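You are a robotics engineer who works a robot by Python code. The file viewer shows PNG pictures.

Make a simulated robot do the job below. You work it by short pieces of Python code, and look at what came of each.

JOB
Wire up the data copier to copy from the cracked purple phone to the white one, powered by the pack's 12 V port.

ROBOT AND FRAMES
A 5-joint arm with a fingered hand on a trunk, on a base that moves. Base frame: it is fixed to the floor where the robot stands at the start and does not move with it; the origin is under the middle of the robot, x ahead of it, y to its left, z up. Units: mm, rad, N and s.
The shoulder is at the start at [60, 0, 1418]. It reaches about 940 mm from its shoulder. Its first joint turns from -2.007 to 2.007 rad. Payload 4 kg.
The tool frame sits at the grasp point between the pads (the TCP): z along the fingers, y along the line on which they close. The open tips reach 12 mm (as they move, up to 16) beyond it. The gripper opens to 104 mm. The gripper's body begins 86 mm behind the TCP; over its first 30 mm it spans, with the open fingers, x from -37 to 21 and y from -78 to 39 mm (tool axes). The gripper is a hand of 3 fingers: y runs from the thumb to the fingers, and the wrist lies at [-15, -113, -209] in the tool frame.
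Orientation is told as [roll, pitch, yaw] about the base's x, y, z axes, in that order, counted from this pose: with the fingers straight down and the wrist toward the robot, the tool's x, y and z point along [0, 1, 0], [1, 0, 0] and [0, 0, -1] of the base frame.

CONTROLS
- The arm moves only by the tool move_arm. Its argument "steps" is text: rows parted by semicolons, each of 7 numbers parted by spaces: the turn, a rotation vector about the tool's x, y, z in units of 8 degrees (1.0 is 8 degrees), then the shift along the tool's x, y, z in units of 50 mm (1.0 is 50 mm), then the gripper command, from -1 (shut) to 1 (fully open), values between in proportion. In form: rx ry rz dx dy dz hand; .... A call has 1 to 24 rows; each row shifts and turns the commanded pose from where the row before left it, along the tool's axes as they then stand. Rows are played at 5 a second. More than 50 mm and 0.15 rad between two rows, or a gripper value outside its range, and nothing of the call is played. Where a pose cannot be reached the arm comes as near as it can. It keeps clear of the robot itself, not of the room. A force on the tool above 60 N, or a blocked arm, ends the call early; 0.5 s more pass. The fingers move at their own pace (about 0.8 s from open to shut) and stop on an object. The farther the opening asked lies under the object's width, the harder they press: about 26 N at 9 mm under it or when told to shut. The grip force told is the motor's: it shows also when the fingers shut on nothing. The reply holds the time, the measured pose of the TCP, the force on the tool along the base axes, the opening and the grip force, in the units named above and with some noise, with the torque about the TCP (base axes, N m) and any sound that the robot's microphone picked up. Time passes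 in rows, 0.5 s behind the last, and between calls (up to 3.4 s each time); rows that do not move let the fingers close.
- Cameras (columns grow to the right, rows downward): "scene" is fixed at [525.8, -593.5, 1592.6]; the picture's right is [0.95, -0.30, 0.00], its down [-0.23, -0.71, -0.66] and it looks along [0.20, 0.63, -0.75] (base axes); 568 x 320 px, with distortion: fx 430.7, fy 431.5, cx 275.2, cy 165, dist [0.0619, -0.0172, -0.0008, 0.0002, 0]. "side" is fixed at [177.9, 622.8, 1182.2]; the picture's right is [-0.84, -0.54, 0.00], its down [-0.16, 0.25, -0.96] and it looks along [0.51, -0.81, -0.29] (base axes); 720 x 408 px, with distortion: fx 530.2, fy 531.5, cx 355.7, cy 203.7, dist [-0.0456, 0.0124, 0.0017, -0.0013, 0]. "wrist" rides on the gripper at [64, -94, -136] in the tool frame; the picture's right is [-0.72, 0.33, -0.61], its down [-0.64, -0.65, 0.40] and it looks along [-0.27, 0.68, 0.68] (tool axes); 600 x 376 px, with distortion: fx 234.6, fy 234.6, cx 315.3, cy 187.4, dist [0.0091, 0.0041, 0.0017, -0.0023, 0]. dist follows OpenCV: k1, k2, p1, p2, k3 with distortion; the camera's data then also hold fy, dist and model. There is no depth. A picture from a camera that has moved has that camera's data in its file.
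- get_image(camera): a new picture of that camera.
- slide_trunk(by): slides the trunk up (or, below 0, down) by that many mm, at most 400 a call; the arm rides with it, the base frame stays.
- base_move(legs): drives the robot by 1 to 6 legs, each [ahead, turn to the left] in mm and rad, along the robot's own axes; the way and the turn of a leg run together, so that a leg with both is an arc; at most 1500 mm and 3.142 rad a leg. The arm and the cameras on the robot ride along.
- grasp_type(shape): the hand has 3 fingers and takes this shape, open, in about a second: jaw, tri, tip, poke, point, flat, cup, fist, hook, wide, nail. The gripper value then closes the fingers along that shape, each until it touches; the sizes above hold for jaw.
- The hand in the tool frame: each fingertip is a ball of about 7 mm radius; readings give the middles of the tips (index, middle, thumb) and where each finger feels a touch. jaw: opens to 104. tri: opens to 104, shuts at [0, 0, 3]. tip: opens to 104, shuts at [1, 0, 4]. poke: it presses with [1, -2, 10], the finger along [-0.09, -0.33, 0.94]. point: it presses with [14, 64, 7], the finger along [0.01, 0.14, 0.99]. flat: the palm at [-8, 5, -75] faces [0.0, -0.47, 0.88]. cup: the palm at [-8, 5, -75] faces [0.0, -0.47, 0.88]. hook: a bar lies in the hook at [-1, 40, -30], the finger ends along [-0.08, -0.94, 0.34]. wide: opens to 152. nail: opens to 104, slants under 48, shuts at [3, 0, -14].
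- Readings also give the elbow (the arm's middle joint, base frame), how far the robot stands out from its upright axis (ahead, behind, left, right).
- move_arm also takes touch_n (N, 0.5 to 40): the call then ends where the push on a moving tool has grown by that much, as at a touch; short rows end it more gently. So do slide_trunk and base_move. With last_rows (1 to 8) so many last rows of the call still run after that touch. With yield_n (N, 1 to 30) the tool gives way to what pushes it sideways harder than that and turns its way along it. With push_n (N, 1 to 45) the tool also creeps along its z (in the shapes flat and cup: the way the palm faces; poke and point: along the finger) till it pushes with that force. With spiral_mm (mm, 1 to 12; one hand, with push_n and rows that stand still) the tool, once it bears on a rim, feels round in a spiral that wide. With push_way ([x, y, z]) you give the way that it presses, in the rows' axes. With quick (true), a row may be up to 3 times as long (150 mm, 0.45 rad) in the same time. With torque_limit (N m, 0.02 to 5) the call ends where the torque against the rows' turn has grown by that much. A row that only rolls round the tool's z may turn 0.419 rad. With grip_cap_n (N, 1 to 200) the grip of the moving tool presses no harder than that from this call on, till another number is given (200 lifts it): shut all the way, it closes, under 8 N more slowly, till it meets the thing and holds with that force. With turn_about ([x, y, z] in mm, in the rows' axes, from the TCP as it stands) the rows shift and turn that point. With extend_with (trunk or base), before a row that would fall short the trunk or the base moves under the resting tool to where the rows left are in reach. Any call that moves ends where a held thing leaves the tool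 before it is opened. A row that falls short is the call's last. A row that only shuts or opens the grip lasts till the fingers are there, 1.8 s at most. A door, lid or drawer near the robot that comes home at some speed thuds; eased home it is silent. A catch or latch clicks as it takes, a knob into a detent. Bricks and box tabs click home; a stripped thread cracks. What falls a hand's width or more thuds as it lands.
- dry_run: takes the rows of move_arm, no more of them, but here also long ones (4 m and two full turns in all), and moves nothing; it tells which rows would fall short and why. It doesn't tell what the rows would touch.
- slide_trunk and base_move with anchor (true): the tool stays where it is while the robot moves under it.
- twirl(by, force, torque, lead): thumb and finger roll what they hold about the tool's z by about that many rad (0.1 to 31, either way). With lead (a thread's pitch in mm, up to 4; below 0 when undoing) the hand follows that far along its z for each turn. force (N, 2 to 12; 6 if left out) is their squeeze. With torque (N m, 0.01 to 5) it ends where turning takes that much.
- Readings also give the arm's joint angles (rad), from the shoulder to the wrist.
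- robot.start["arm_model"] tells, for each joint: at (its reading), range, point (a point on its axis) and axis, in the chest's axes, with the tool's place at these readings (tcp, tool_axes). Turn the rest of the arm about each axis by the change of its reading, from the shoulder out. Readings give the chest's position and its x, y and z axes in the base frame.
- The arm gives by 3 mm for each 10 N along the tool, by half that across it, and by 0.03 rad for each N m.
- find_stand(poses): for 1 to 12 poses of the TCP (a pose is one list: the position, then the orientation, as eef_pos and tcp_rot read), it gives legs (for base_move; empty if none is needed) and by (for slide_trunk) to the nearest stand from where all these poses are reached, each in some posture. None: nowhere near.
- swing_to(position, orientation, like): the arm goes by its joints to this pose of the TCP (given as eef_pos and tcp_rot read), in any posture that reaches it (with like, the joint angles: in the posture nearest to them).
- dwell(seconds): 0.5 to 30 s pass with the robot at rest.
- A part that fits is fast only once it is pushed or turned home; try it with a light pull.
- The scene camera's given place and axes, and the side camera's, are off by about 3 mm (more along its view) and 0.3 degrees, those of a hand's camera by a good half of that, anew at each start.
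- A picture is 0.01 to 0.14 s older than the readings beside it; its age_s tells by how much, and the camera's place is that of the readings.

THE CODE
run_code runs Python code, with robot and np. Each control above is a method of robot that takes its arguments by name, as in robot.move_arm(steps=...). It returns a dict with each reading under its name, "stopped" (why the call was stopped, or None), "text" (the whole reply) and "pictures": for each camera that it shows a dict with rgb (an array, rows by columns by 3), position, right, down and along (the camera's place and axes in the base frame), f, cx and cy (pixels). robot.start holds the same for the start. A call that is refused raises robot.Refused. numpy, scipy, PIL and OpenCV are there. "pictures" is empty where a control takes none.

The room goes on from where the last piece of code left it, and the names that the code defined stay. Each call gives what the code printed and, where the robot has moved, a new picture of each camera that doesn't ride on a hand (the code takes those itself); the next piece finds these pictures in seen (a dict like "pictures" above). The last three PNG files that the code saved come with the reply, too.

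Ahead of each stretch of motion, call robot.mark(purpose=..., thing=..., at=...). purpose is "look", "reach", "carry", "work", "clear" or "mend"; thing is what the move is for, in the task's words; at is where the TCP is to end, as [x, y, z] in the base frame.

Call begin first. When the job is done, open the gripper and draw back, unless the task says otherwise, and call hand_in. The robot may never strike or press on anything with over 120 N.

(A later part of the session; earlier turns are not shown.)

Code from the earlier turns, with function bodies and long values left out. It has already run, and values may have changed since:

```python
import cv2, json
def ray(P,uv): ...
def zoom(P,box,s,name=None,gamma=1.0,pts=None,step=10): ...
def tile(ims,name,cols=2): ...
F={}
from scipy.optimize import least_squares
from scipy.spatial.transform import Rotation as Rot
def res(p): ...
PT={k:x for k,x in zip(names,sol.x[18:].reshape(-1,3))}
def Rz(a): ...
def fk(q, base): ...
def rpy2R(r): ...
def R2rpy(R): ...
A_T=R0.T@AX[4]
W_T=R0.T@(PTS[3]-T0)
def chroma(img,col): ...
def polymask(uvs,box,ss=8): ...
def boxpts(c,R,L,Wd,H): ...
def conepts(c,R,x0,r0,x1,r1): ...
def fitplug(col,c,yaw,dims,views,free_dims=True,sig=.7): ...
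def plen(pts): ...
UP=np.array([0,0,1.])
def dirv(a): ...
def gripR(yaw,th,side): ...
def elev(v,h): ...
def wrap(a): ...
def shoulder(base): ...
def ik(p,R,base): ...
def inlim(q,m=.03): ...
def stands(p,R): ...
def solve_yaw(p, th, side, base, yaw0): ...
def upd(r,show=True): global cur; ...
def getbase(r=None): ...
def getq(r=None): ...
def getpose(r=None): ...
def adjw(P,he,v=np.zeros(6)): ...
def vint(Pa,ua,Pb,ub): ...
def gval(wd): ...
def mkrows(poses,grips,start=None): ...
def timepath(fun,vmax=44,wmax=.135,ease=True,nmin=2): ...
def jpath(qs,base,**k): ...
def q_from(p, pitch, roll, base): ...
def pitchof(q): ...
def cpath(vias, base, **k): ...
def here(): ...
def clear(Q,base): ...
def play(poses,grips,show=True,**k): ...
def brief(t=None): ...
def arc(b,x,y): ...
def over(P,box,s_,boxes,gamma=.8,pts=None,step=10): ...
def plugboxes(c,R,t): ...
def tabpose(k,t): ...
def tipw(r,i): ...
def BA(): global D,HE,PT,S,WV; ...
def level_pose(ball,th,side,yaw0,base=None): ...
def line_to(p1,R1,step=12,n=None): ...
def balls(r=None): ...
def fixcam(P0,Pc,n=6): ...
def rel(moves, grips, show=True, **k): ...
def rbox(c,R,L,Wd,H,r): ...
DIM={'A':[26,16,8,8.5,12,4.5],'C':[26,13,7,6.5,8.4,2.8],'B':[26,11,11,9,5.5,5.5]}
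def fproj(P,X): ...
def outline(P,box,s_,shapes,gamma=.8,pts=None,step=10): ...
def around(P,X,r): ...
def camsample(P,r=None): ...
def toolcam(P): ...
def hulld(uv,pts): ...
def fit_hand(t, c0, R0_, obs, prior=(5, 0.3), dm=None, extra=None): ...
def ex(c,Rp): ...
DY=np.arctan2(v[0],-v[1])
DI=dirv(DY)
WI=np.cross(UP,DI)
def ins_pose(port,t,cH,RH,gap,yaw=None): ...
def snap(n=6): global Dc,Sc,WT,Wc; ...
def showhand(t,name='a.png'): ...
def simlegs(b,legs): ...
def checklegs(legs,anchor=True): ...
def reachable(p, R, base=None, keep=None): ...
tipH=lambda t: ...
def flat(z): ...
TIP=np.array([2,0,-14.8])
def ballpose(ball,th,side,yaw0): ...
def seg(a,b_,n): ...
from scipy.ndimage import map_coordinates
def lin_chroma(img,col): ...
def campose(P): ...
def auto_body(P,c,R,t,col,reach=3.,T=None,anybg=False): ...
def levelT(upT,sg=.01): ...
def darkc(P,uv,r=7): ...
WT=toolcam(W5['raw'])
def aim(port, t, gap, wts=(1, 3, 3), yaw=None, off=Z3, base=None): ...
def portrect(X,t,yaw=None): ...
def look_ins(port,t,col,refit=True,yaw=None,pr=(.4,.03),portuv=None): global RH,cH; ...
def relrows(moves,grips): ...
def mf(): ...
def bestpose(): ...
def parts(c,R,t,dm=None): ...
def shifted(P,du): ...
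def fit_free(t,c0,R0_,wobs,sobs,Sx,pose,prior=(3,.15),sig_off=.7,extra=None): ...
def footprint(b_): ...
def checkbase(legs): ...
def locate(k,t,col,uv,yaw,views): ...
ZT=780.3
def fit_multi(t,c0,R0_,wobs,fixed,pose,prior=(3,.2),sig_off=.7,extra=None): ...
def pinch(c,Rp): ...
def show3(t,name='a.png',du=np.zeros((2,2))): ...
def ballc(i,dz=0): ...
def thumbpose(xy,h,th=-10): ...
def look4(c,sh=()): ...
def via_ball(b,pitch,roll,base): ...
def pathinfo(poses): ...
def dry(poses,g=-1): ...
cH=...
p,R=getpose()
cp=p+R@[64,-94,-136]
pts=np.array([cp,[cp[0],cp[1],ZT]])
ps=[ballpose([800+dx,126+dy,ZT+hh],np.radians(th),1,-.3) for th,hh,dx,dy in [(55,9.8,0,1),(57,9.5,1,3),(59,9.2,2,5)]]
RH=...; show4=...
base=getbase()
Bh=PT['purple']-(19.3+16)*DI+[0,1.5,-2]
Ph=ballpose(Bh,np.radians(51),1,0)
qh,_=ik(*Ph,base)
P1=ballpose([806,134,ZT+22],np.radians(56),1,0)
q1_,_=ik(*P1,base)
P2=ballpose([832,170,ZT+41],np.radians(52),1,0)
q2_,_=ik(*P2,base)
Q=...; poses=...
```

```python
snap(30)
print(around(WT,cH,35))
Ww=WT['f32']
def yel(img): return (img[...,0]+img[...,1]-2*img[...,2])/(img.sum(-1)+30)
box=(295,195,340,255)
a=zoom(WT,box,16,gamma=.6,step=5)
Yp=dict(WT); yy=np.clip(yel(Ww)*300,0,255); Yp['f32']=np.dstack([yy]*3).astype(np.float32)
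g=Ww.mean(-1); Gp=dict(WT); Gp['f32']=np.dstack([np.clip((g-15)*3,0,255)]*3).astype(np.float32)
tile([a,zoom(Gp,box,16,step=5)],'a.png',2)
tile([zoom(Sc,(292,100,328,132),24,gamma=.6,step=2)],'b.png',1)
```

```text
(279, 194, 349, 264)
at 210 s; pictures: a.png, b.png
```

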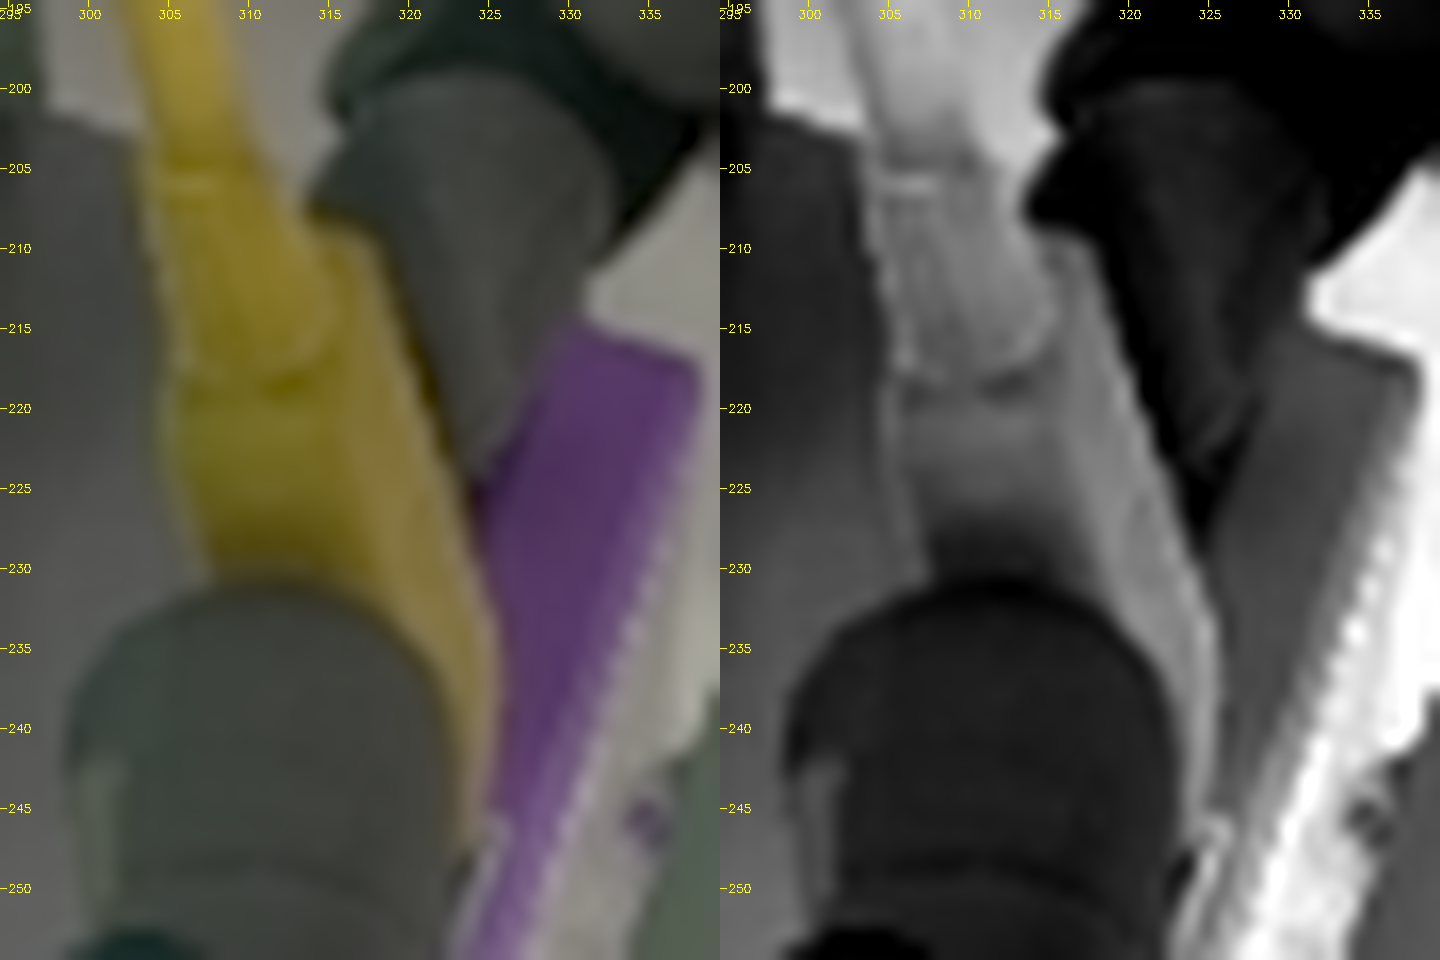

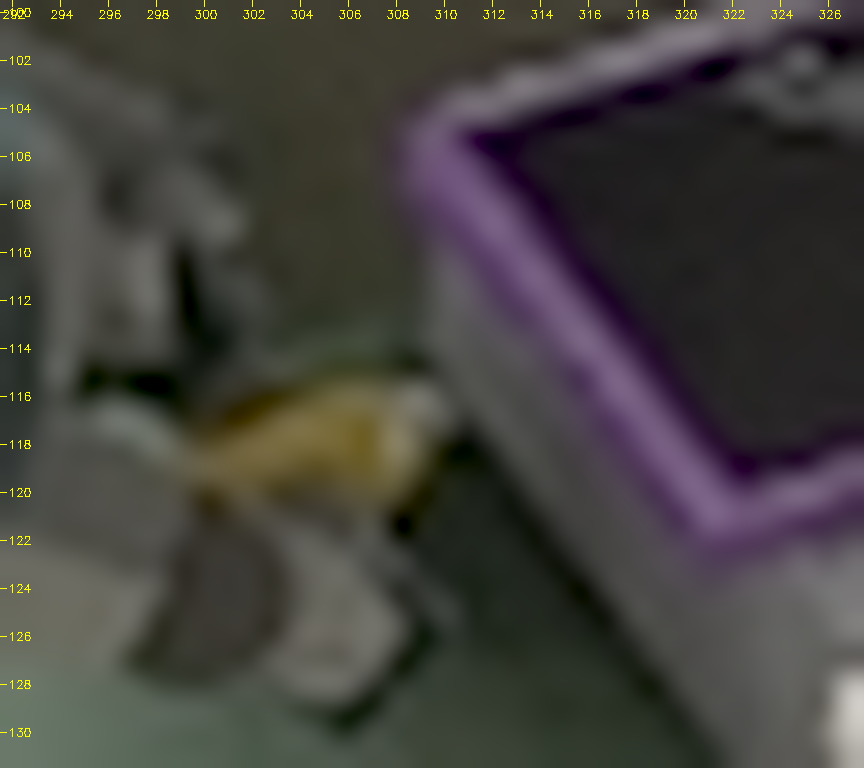

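```python
bp=[(317.75,210.4),(319.5,215.1),(321.4,221.4),(323.25,227),(324.8,231.4),(325.6,235.1),(325.6,239.5),(325.1,244.5),(324.5,247.6),(315.75,208.75),(304.5,222),(305.1,225.75),(306.7,230.1),(304.5,219.5)]
ft=np.array(cur['fingertips']); mid=(ft[0]+ft[2])/2
ex=lambda c,R:[(R[:,1]@(c-np.array([3.7,-1.9,-14.2])))/.7]
c_,R_=cH.copy(),RH@Rot.from_euler('y',-12,degrees=True).as_matrix()
for it in range(2):
    c_,R_=fit_hand('C',c_,R_,[(WT,None,0,bp,.4),(WT,None,(-12.8,0,0),np.array([310.0,214.4]),.6),(WT,None,(-22.8,0,0),np.array([306.8,204.0]),1.)],prior=(3,.25),extra=ex)
print(c_,np.degrees(Rot.from_matrix(getpose()[1]@R_).as_euler('ZYX')),R_.T@(mid-c_))
cH,RH=c_,R_
p,R=getpose(); pa=parts(p+R@cH,R@RH,'C'); pr_=portrect(PT['purple'],'C')
tile([outline(WT,(295,195,345,260),14,list(parts(cH,RH,'C'))+[(pr_-p)@R],gamma=.6,step=5,pts=bp),outline(Sc,(292,100,328,132),24,list(pa)+[pr_],gamma=.6,step=2)],'a.png',2)
```

```text
fit [ 0.28 -1.64 -3.1 ] [-7.69 -4.28 -2.57] sd [0.38 0.51 0.65] [1.18 0.74 1.94] rms 0.69
fit [ 0.1  -0.14 -0.19] [-0.11  0.07  0.18] sd [0.38 0.51 0.65] [1.16 0.65 1.98] rms 0.64
[  2.69  -1.71 -16.11] [ -6.89 -20.56  -9.22] [-0.16 -0.24 -2.09]
at 210 s; pictures: a.png
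```

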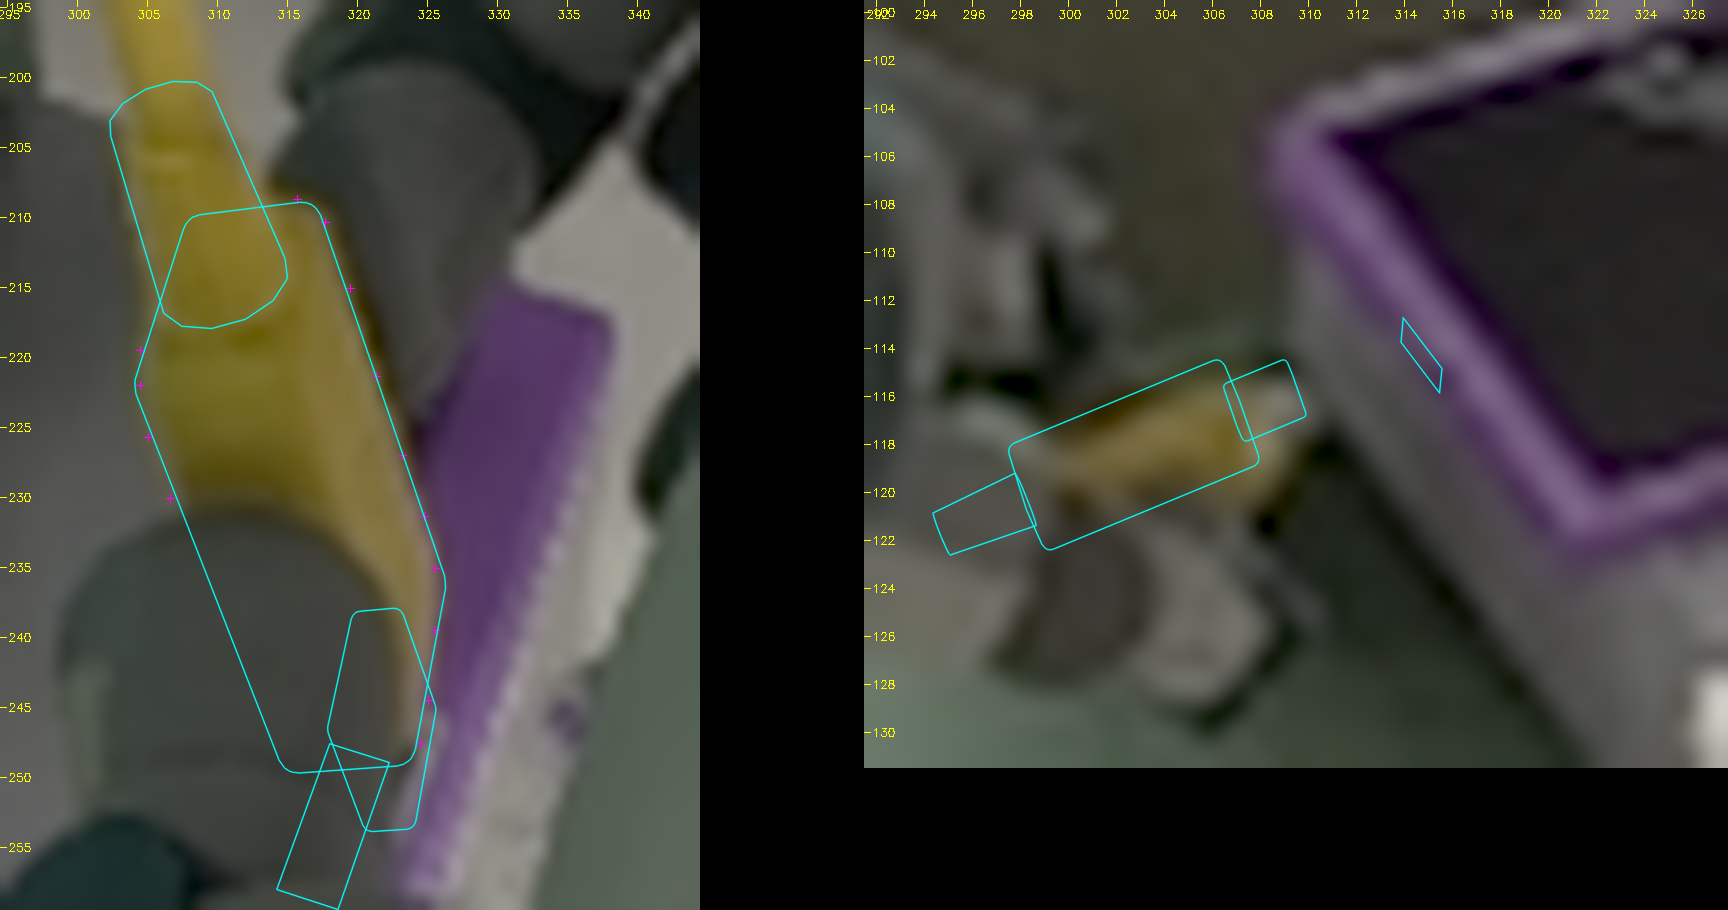

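```python
for k,v in PT.items(): print(k,v.round(1))
print({k:(len(v) if hasattr(v,'__len__') else v) for k,v in F.items()} if isinstance(F,dict) else type(F))
tile([zoom(WT,(220,130,420,330),5,gamma=.6,step=20)],'a.png',1)
```

```text
TO [914.9  -1.5 824.8]
PC [920.  -47.1 824.8]
FROM [925.2 -92.7 824.8]
POWER [ 930.3 -138.4  824.8]
12V [ 940.5 -228.6  824.4]
19V [ 945.2 -268.5  824.4]
white [903.7  98.9 825. ]
copTL [914.6  22.  862.7]
copTR [ 935.9 -162.7  863.3]
copBL [913.3  22.9 782.1]
copBR [ 936.1 -163.2  780.9]
copTRback [1059.5 -147.7  863.5]
copTLback [1038.2   37.   863.7]
packTL [ 941.2 -209.8  852.9]
packTR [ 950.8 -287.3  852.6]
packBL [ 940.1 -209.6  781.8]
packBR [ 950.  -286.5  780.8]
whiteL [901.6 134.3 829.4]
whiteR [908.1  62.6 830.8]
b1 [647.9 186.9 791.4]
b2 [639.8  97.9 791.3]
rA [651.4 -45.  788.3]
rC [ 628.7 -132.   786.4]
yA [ 695.1 -192.1  788.6]
yC [ 777.3 -231.8  786.2]
tabFL [531.6 216.3 778.8]
purple [893.6 197.  825. ]
{'TO': 5, 'PC': 5, 'FROM': 6, 'POWER': 6, '12V': 6, '19V': 5, 'white': 4, 'copTL': 4, 'copTR': 4, 'copBL': 4, 'copBR': 4, 'copTRback': 3, 'copTLback': 3, 'packTL': 3, 'packTR': 3, 'packBL': 3, 'packBR': 3, 'whiteL': 3, 'whiteR': 3, 'b1': 4, 'b2': 4, 'rA': 5, 'rC': 4, 'yA': 3, 'yC': 4, 'tabFL': 4, 'purple': 2}
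at 210 s; pictures: a.png
```

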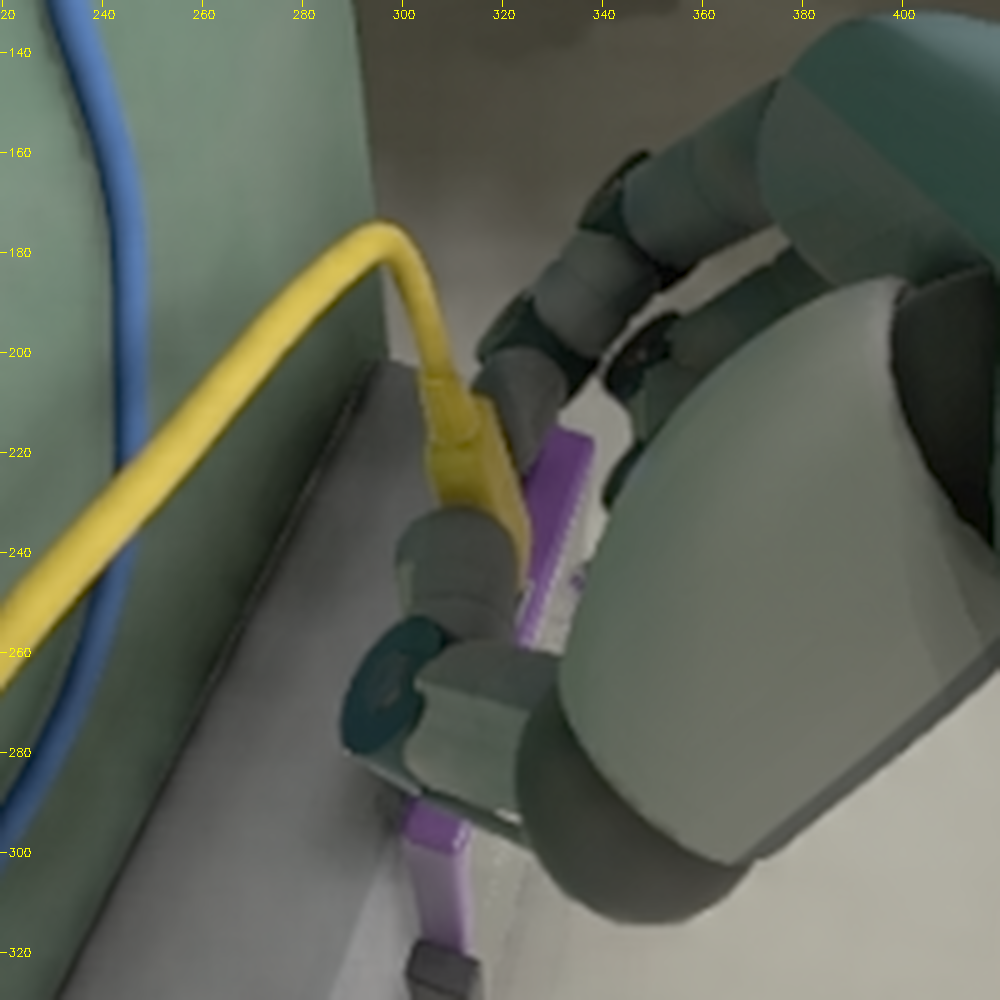

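```python
tile([zoom(WT,(320,206,348,234),25,gamma=.6,step=2),zoom(WT,(293,283,321,311),25,gamma=.6,step=2)],'a.png',2)
print(F['purple'] if len(str(F['purple']))<600 else [(type(a)) for a in F['purple']])
```

```text
[<class 'tuple'>, <class 'tuple'>]
at 210 s; pictures: a.png
```

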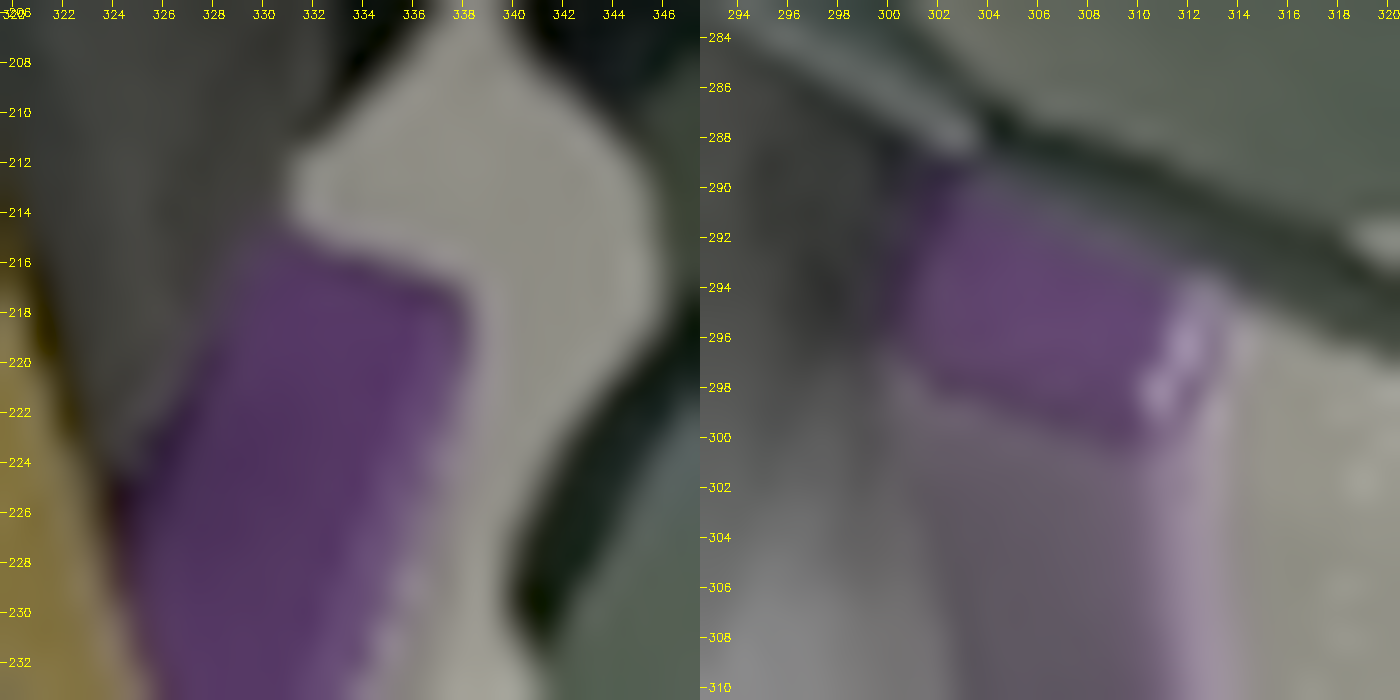

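```python
def facefit(obs,X0,Wp=None,sig=(1.5,1.5,3),verbose=True):
    # obs: {(side,top):(u,v)}; side +1 left, -1 right. Result: port in the frame of the readings
    p,R=getpose()
    def f(x):
        r=list(Rz(DY).T@(x[:3]-X0)/np.array(sig))+[(x[3]-(Wp or 72.5))/(.05 if Wp else 1.),(x[4]-9.8)/.4]
        for (a,b),uv in obs.items():
            X=x[:3]+a*x[3]/2*WI+b*x[4]/2*UP; r+=list((fproj(WT,((X-p)@R)[None])[0]-uv)/.4)
        return r
    so=least_squares(f,np.r_[X0,72.5,9.8])
    if verbose: print('face',so.x.round(2),'res',np.round(so.fun,1))
    return so.x
fx=facefit({(1,1):(338.4,217.2),(1,-1):(329.8,214.4),(-1,-1):(300.0,297.6),(-1,1):(311.6,301.5)},PT['purple'])
p,R=getpose(); print('tip rel port',Rz(DY).T@(p+R@tipH('C')-fx[:3]),'cam dir',Rz(DY).T@(fx[:3]-(p+R@WT['position'])))
print(campose(Wc)[0],p,fk(getq(),getbase())[0])
```

```text
face [893.36 198.48 827.32  72.69   8.89] res [-0.1  1.   0.8  0.2 -2.3  2.2  0.2 -0.4  0.6 -1.2 -0.9 -0.3  0.4]
tip rel port [-17.81  -5.36   2.73] cam dir [175.07  77.71 -24.02]
[871.1  194.28 814.63] [872.5 195.2 815.2] [874.19 195.28 816.42]
at 210 s; pictures: none, as the robot has not moved
```

```python
PT['purple0']=PT['purple'].copy(); PT['purple']=fx[:3].copy()
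base=getbase()
def fam(th_list,RH_,gap=9):
    for th in th_list:
        # hand lean th, hand rolled about the plug axis so that the plug's roll is zero
        def f(x):
            R=Rz(x[0])@Rot.from_euler('x',x[1]).as_matrix()@gripR(0,np.radians(th),1)
            p=PT['purple']-gap*DI-R@(cH+RH_@[19.3,0,0]); v=p+R@W_T-shoulder(base); n=np.cross(UP,v)
            return [(R@A_T)@n/np.linalg.norm(n),(R@RH_)[2,1]]
        x=least_squares(f,[0,0]).x; R=Rz(x[0])@Rot.from_euler('x',x[1]).as_matrix()@gripR(0,np.radians(th),1)
        print(th,np.degrees(x).round(1),np.degrees(Rot.from_matrix(Rz(DY).T@R@RH_).as_euler('ZYX')).round(1))
fam([35,40,45,50,60,70],RH)
RH7=Rot.from_euler('x',-7,degrees=True).as_matrix()@RH; print(RH[:,1],RH7[:,1])
fam([35,40,45,50,60,70],RH7)
```

```text
35 [-13.4  11.3] [-27.7  -3.3  -0. ]
40 [-9.7 10.6] [-24.9  -8.2  -0. ]
45 [-6.3  9.8] [-22.4 -13.2  -0. ]
50 [-3.3  8.9] [-20.2 -18.2  -0. ]
60 [1.7 6.9] [-16.6 -28.3   0. ]
70 [5.2 4.7] [-14.1 -38.5   0. ]
[-0.    0.97  0.24] [-0.    0.99  0.12]
35 [-11.2   5.5] [-21.5  -3.9   0. ]
40 [-7.6  5.1] [-18.4  -8.9  -0. ]
45 [-4.4  4.7] [-15.6 -13.8   0. ]
50 [-1.7  4.3] [-13.3 -18.9   0. ]
60 [2.7 3.3] [ -9.6 -28.9   0. ]
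70 [5.6 2.3] [ -7.1 -38.9  -0. ]
at 210 s; pictures: none, as the robot has not moved
```

```python
def handR(th,rollx,ball,base):
    def f(x):
        R=Rz(x[0])@Rot.from_euler('x',rollx,degrees=True).as_matrix()@gripR(0,np.radians(th),1)
        v=ball-R@TIP+R@W_T-shoulder(base); n=np.cross(UP,v); return [(R@A_T)@n/np.linalg.norm(n)]
    x=least_squares(f,[0.]).x
    return Rz(x[0])@Rot.from_euler('x',rollx,degrees=True).as_matrix()@gripR(0,np.radians(th),1)
def tippose(th,rollx,rel_,port='purple',RH_=None,t='C'):
    RH_=RH if RH_ is None else RH_; X=PT[port]+Rz(DY)@np.array(rel_,float); tp=cH+RH_@[DIM[t][0]/2+DIM[t][3],0,0]; ball=X-19*DI
    for i in range(3):
        R=handR(th,rollx,ball,getbase()); p=X-R@tp; ball=p+R@TIP
    return p,R
Pn=tippose(42,7,[-9,-1,0],RH_=Rot.from_euler('x',-4,degrees=True).as_matrix()@RH)
ps=seg(getpose(),Pn,5); ps=[reachable(*x,keep=TIP)[:2] for x in ps]
if dry(ps):
    robot.mark(purpose='work',thing='yellow cable USB-C plug into the purple phone',at=(Pn[0]+15*DI).round().tolist())
    play(ps+[ps[-1]],-1,grip_cap_n=8)
    snap(30)
def view_ins(port='purple',t='C',box=(290,190,350,275),pts=None):
    p,R=getpose(); pa=parts(p+R@cH,R@RH,t); pr_=portrect(PT[port],t)
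    fc=np.array([PT[port]+a*36.3*WI+b*4.6*UP for a in(-1,1) for b in(-1,1)])
    print('plug ypr',np.degrees(Rot.from_matrix(Rz(DY).T@R@RH).as_euler('ZYX')).round(1),'tip',(Rz(DY).T@(p+R@tipH(t)-PT[port])).round(1))
    tile([outline(WT,box,12,list(parts(cH,RH,t))+[(pr_-p)@R,(fc-p)@R],gamma=.6,step=5,pts=pts),zoom(WT,box,12,gamma=.6,step=5)],'a.png',2)
    tile([outline(Sc,around(Sc,PT[port]-12*DI,17),20,list(pa)+[pr_],gamma=.6,step=4),zoom(WT,(240,160,400,330),4,gamma=.6,step=20)],'b.png',2)
view_ins()
```

```text
dry ok
t 211.7 stop: None pos [879.4, 202.0, 812.3] F [0.5, 0.3, -0.2] T [-0.02, 0.0, -0.06] open 6.1 grip 8.1 tips [[2.7, 8.8, -13.3], [-9.3, -1.8, -58.0], [3.6, -14.0, -14.1]] q [-1.72  1.18  1.18 -0.24 -0.89] chest [267.8, -286.2, 1092.4]
   touch : [[3.3, 4.9, -14.4], None, [4.5, -8.4, -13.6]]
   joints allow a turn about the tool's z of : [0.0, 0.0]
   stops so far : 1
   err [ 0.26 -0.28 -1.56] [-0.04  0.18 -0.23]
plug ypr [-22.3 -10.6  -3.4] tip [-9.  -2.  -1.5]
at 212 s; pictures: scene, side, a.png, b.png
```

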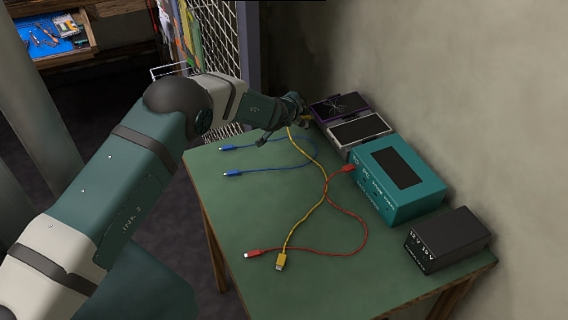

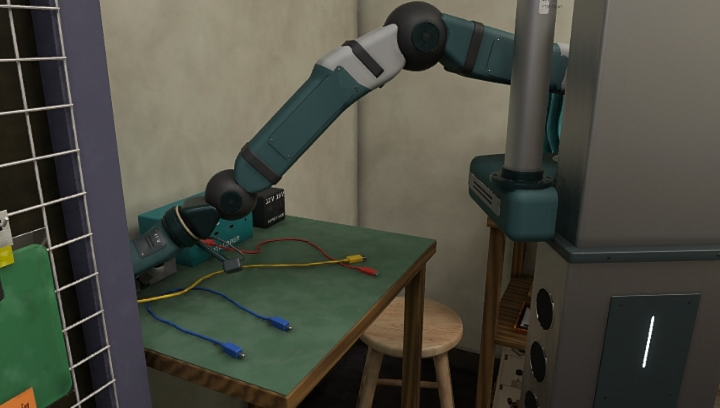

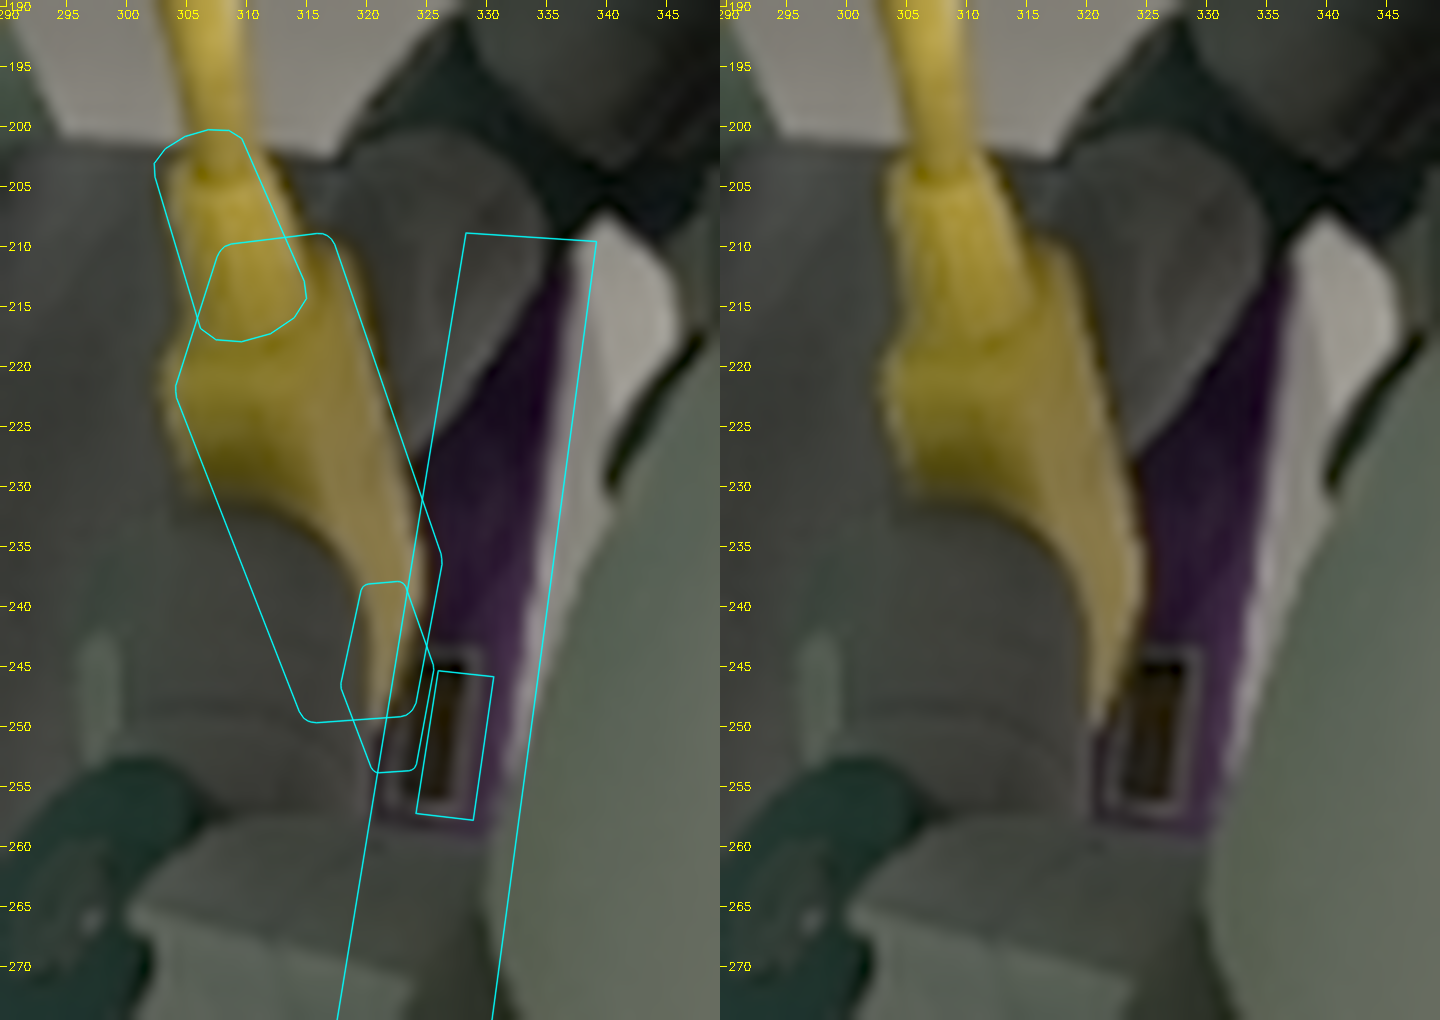

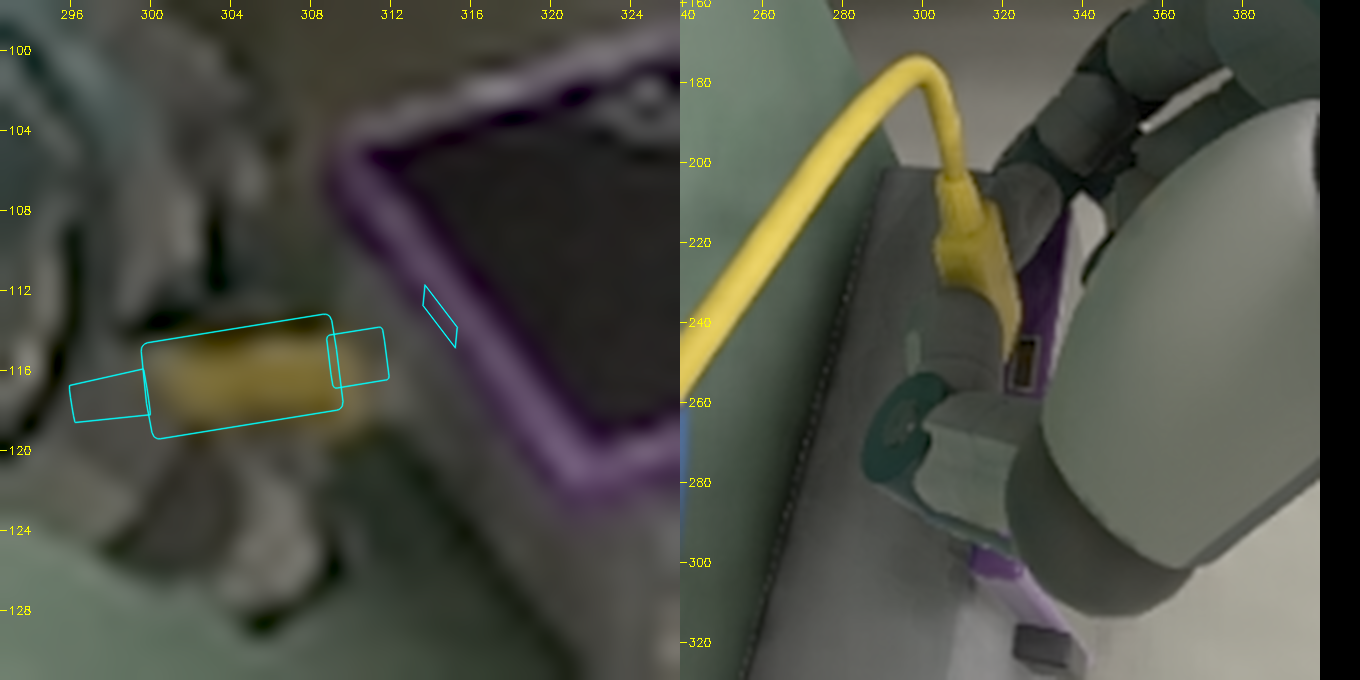

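```python
def gradpts(P,c,R,t,col='y',reach=1.6,thr=14):
    body,met,cone=parts(c,R,t); img=P['f32']; L_=img.mean(-1)
    ch=((img[...,0]+img[...,1])/2-img[...,2]) if col=='y' else (img[...,0]-(img[...,1]+img[...,2])/2) if col=='r' else (img[...,2]-(img[...,0]+img[...,1])/2)
    h=cv2.convexHull(fproj(P,body).astype(np.float32))[:,0]; cen=h.mean(0); cu=fproj(P,cone); hh=np.vstack([h,h[:1]])
    cl=np.r_[0,np.cumsum(np.linalg.norm(np.diff(hh,axis=0),axis=1))]; at=lambda s:np.array([np.interp(s%cl[-1],cl,hh[:,0]),np.interp(s%cl[-1],cl,hh[:,1])]); out=[]
    for s_ in np.arange(0,cl[-1],1.5):
        u=at(s_); tg=at(s_+.7)-at(s_-.7); n=np.array([tg[1],-tg[0]])/np.linalg.norm(tg); n*=np.sign(n@(u-cen))
        if hulld(cu,[u+n])[0]>-1.5: continue
        ts=np.arange(-reach-.5,reach+.51,.1); X=u+ts[:,None]*n; g=lambda A,X:map_coordinates(A,[X[:,1],X[:,0]],order=3)
        if g(ch,(u-1.5*n)[None])[0]<thr or g(ch,(u+3*n)[None])[0]>.45*g(ch,(u-2*n)[None])[0]: continue
        dl=np.gradient(g(L_,X),.1); dc=np.gradient(g(ch,X),.1); m=np.clip(-dl,0,None)+.6*np.clip(-dc,0,None); k=np.argmax(m)
        if 4<k<len(ts)-5 and m[k]>4: out.append(X[k])
    return out
def refit(t='C',col='y',extra_obs=(),n=3,prior=(1.5,.15)):
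    global cH,RH
    tc=cur.get('touch'); ft=np.array(cur['fingertips']); mid=(ft[0]+ft[2])/2
    ex=lambda c,R:[(R[:,1]@(c-mid-[0,.4,0]))/.7]
    for it in range(n):
        pts=gradpts(WT,cH,RH,t,col); cH,RH=fit_hand(t,cH,RH,[(WT,None,0,pts,.5),*extra_obs],prior=prior,extra=ex)
    print('cH',cH,'pinch in plug frame',RH.T@(mid-cH),len(pts)); return pts
bp=[(319.1,211.3),(320.5,217),(322.2,222.8),(323.7,228.7),(324.75,234.1),(325,238.7),(324.1,242.8),(322.8,247),(321.8,249.9),(317,209.3),(302.7,222),(303.2,225.3),(304.3,229.9),(303.25,219.1)]
eo=[(WT,None,(-12.8,0,0),np.array([310.0,214.5]),.7),(WT,None,(-22.8,0,0),np.array([307.7,203.3]),1.)]
cH,RH=fit_hand('C',cH,RH,[(WT,None,0,bp,.4)]+eo,prior=(2,.25),extra=lambda c,R:[(R[:,1]@(c-np.array([3.5,-2.1,-13.8])))/.7])
pts=refit(extra_obs=eo)
def setport(uv,port='purple'):
    p,R=getpose(); Xt=R.T@(PT[port]-p); o,d_=ray(WT,np.array(uv,float)); Xt=o+d_*((Xt-o)@d_); new=p+R@Xt; print('port shift',Rz(DY).T@(new-PT[port])); PT[port]=new
u=darkc(WT,np.array([325.7,250.3]),7); print(u); setport((325.7,250.3)); view_ins(pts=pts)
```

```text
fit [ 0.57 -0.91 -0.17] [ 9.67  1.75 -1.34] sd [0.35 0.5  0.65] [1.34 0.65 1.55] rms 1.0
fit [-0.17  0.14  0.73] [-1.51  1.18 -2.24] sd [0.31 0.45 0.58] [1.11 0.59 1.34] rms 0.48
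fit [-0.12  0.14  0.21] [ 0.2  -0.02 -0.29] sd [0.31 0.45 0.58] [1.17 0.59 1.29] rms 0.49
fit [0.   0.04 0.02] [-0.07  0.02  0.29] sd [0.31 0.46 0.59] [1.18 0.59 1.34] rms 0.5
cH [  2.97  -2.31 -15.31] pinch in plug frame [ 0.77 -0.07 -1.46] 38
(np.float64(325.37079243125316), np.float64(249.5105364830449))
port shift [-0.47  0.6  -1.33]
plug ypr [-25.8  -7.4   5.4] tip [-8.7 -4.2 -2.1]
at 212 s; pictures: a.png, b.png
```

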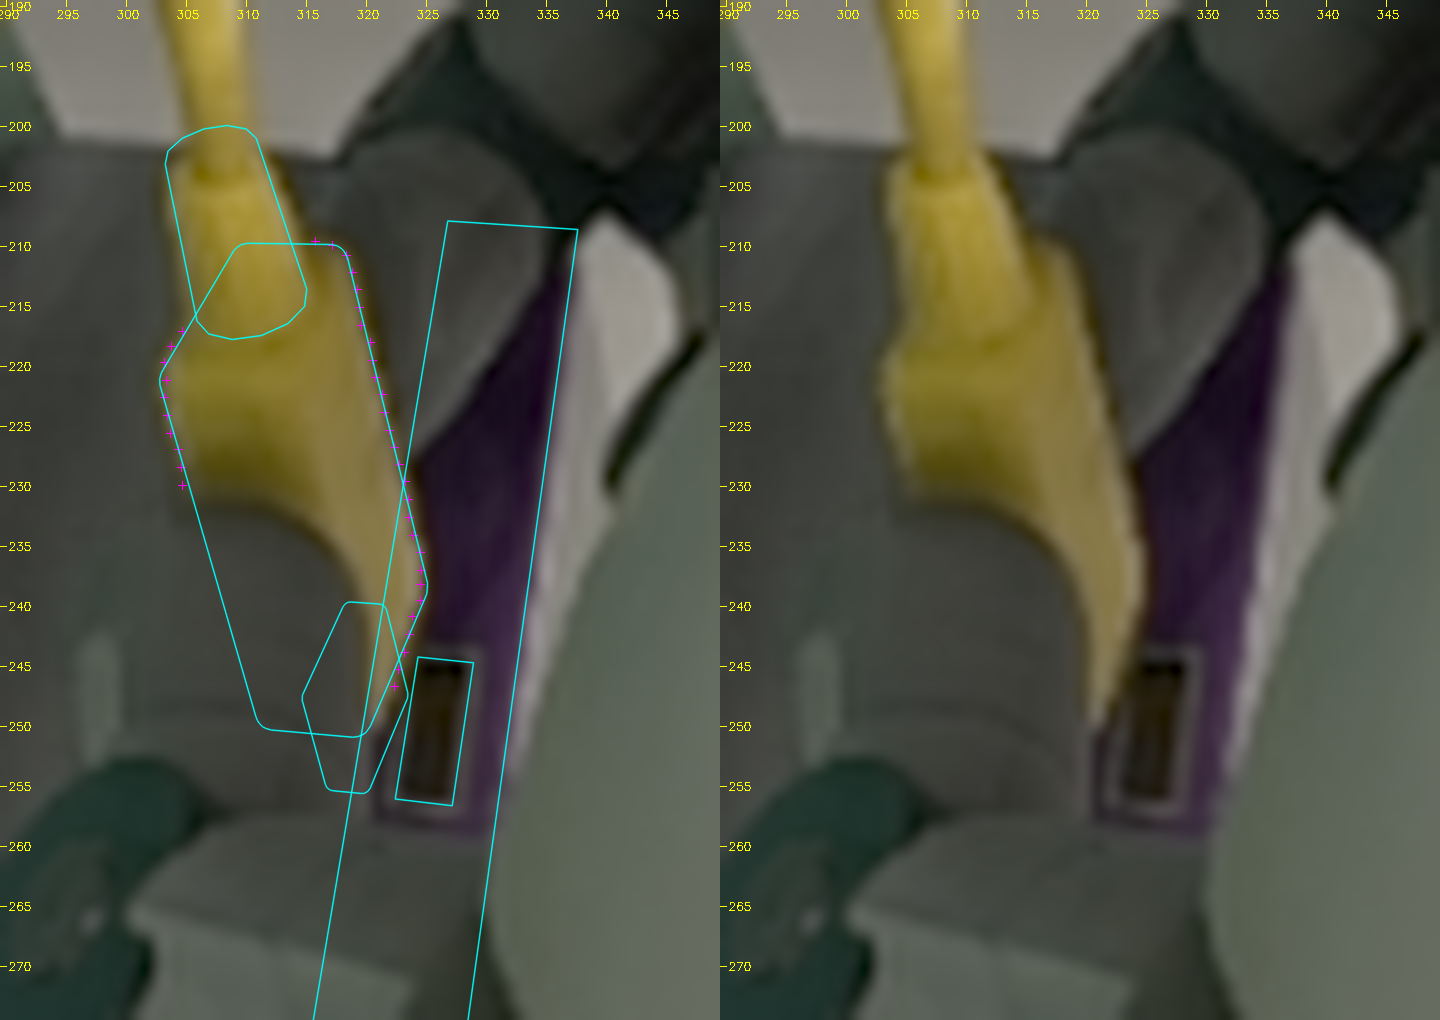

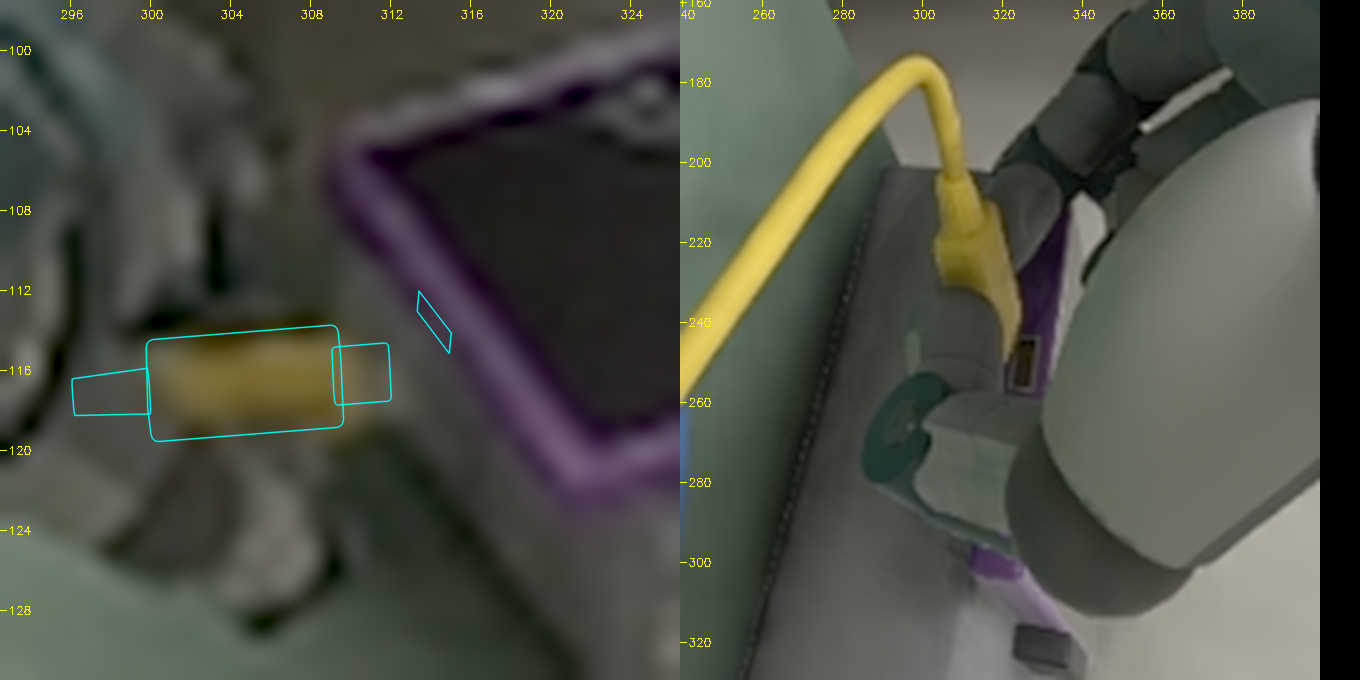

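```python
for th,rx in [(46,1),(48,1),(48,2),(50,1)]:
    Pn=tippose(th,rx,[-4.5,-1,0]); print(th,rx,np.degrees(Rot.from_matrix(Rz(DY).T@Pn[1]@RH).as_euler('ZYX')).round(1))
Pn=tippose(47,1.5,[-4.5,-1,0])
ps=[reachable(*x,keep=TIP)[:2] for x in seg(getpose(),Pn,4)]
play(ps+[ps[-1]]*2,-1)
snap(30); pts=refit(); view_ins(pts=pts)
```

```text
46 1 [-20.1 -12.7   0.4]
48 1 [-19.2 -14.6   0.8]
48 2 [-19.9 -14.4   1.8]
50 1 [-18.5 -16.6   1.2]
t 212.9 stop: None pos [883.0, 203.9, 812.5] F [-0.4, -0.4, 0.0] T [-0.02, -0.01, -0.04] open 6.3 grip 8.4 tips [[2.7, 8.8, -13.3], [-9.3, -1.8, -58.0], [4.3, -13.9, -14.6]] q [-1.73  1.19  1.16 -0.22 -1.04] chest [267.8, -286.2, 1092.4]
   mean force : [-0.1, 0.01, -0.39]
   touch : [[3.5, 5.0, -14.2], None, [3.8, -9.1, -14.9]]
   joints allow a turn about the tool's z of : [0.0, 0.0]
   stops so far : 1
   err [-0.55 -0.09 -0.75] [ 0.15 -0.39  0.18]
fit [-0.04  0.01 -0.07] [ 0.19 -0.63 -1.6 ] sd [0.31 0.45 0.58] [1.17 0.64 1.38] rms 0.39
fit [-0.01 -0.04 -0.01] [-0.21 -0.15 -0.56] sd [0.3  0.44 0.57] [1.14 0.65 1.38] rms 0.41
fit [ 0.02 -0.02 -0.06] [-0.17  0.02  0.34] sd [0.31 0.44 0.57] [1.13 0.64 1.43] rms 0.42
cH [  2.94  -2.36 -15.45] pinch in plug frame [ 0.36 -0.02 -1.57] 40
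plug ypr [-21.8 -14.6   1.6] tip [-5.5 -1.6 -0.4]
at 213 s; pictures: scene, side, a.png, b.png
```

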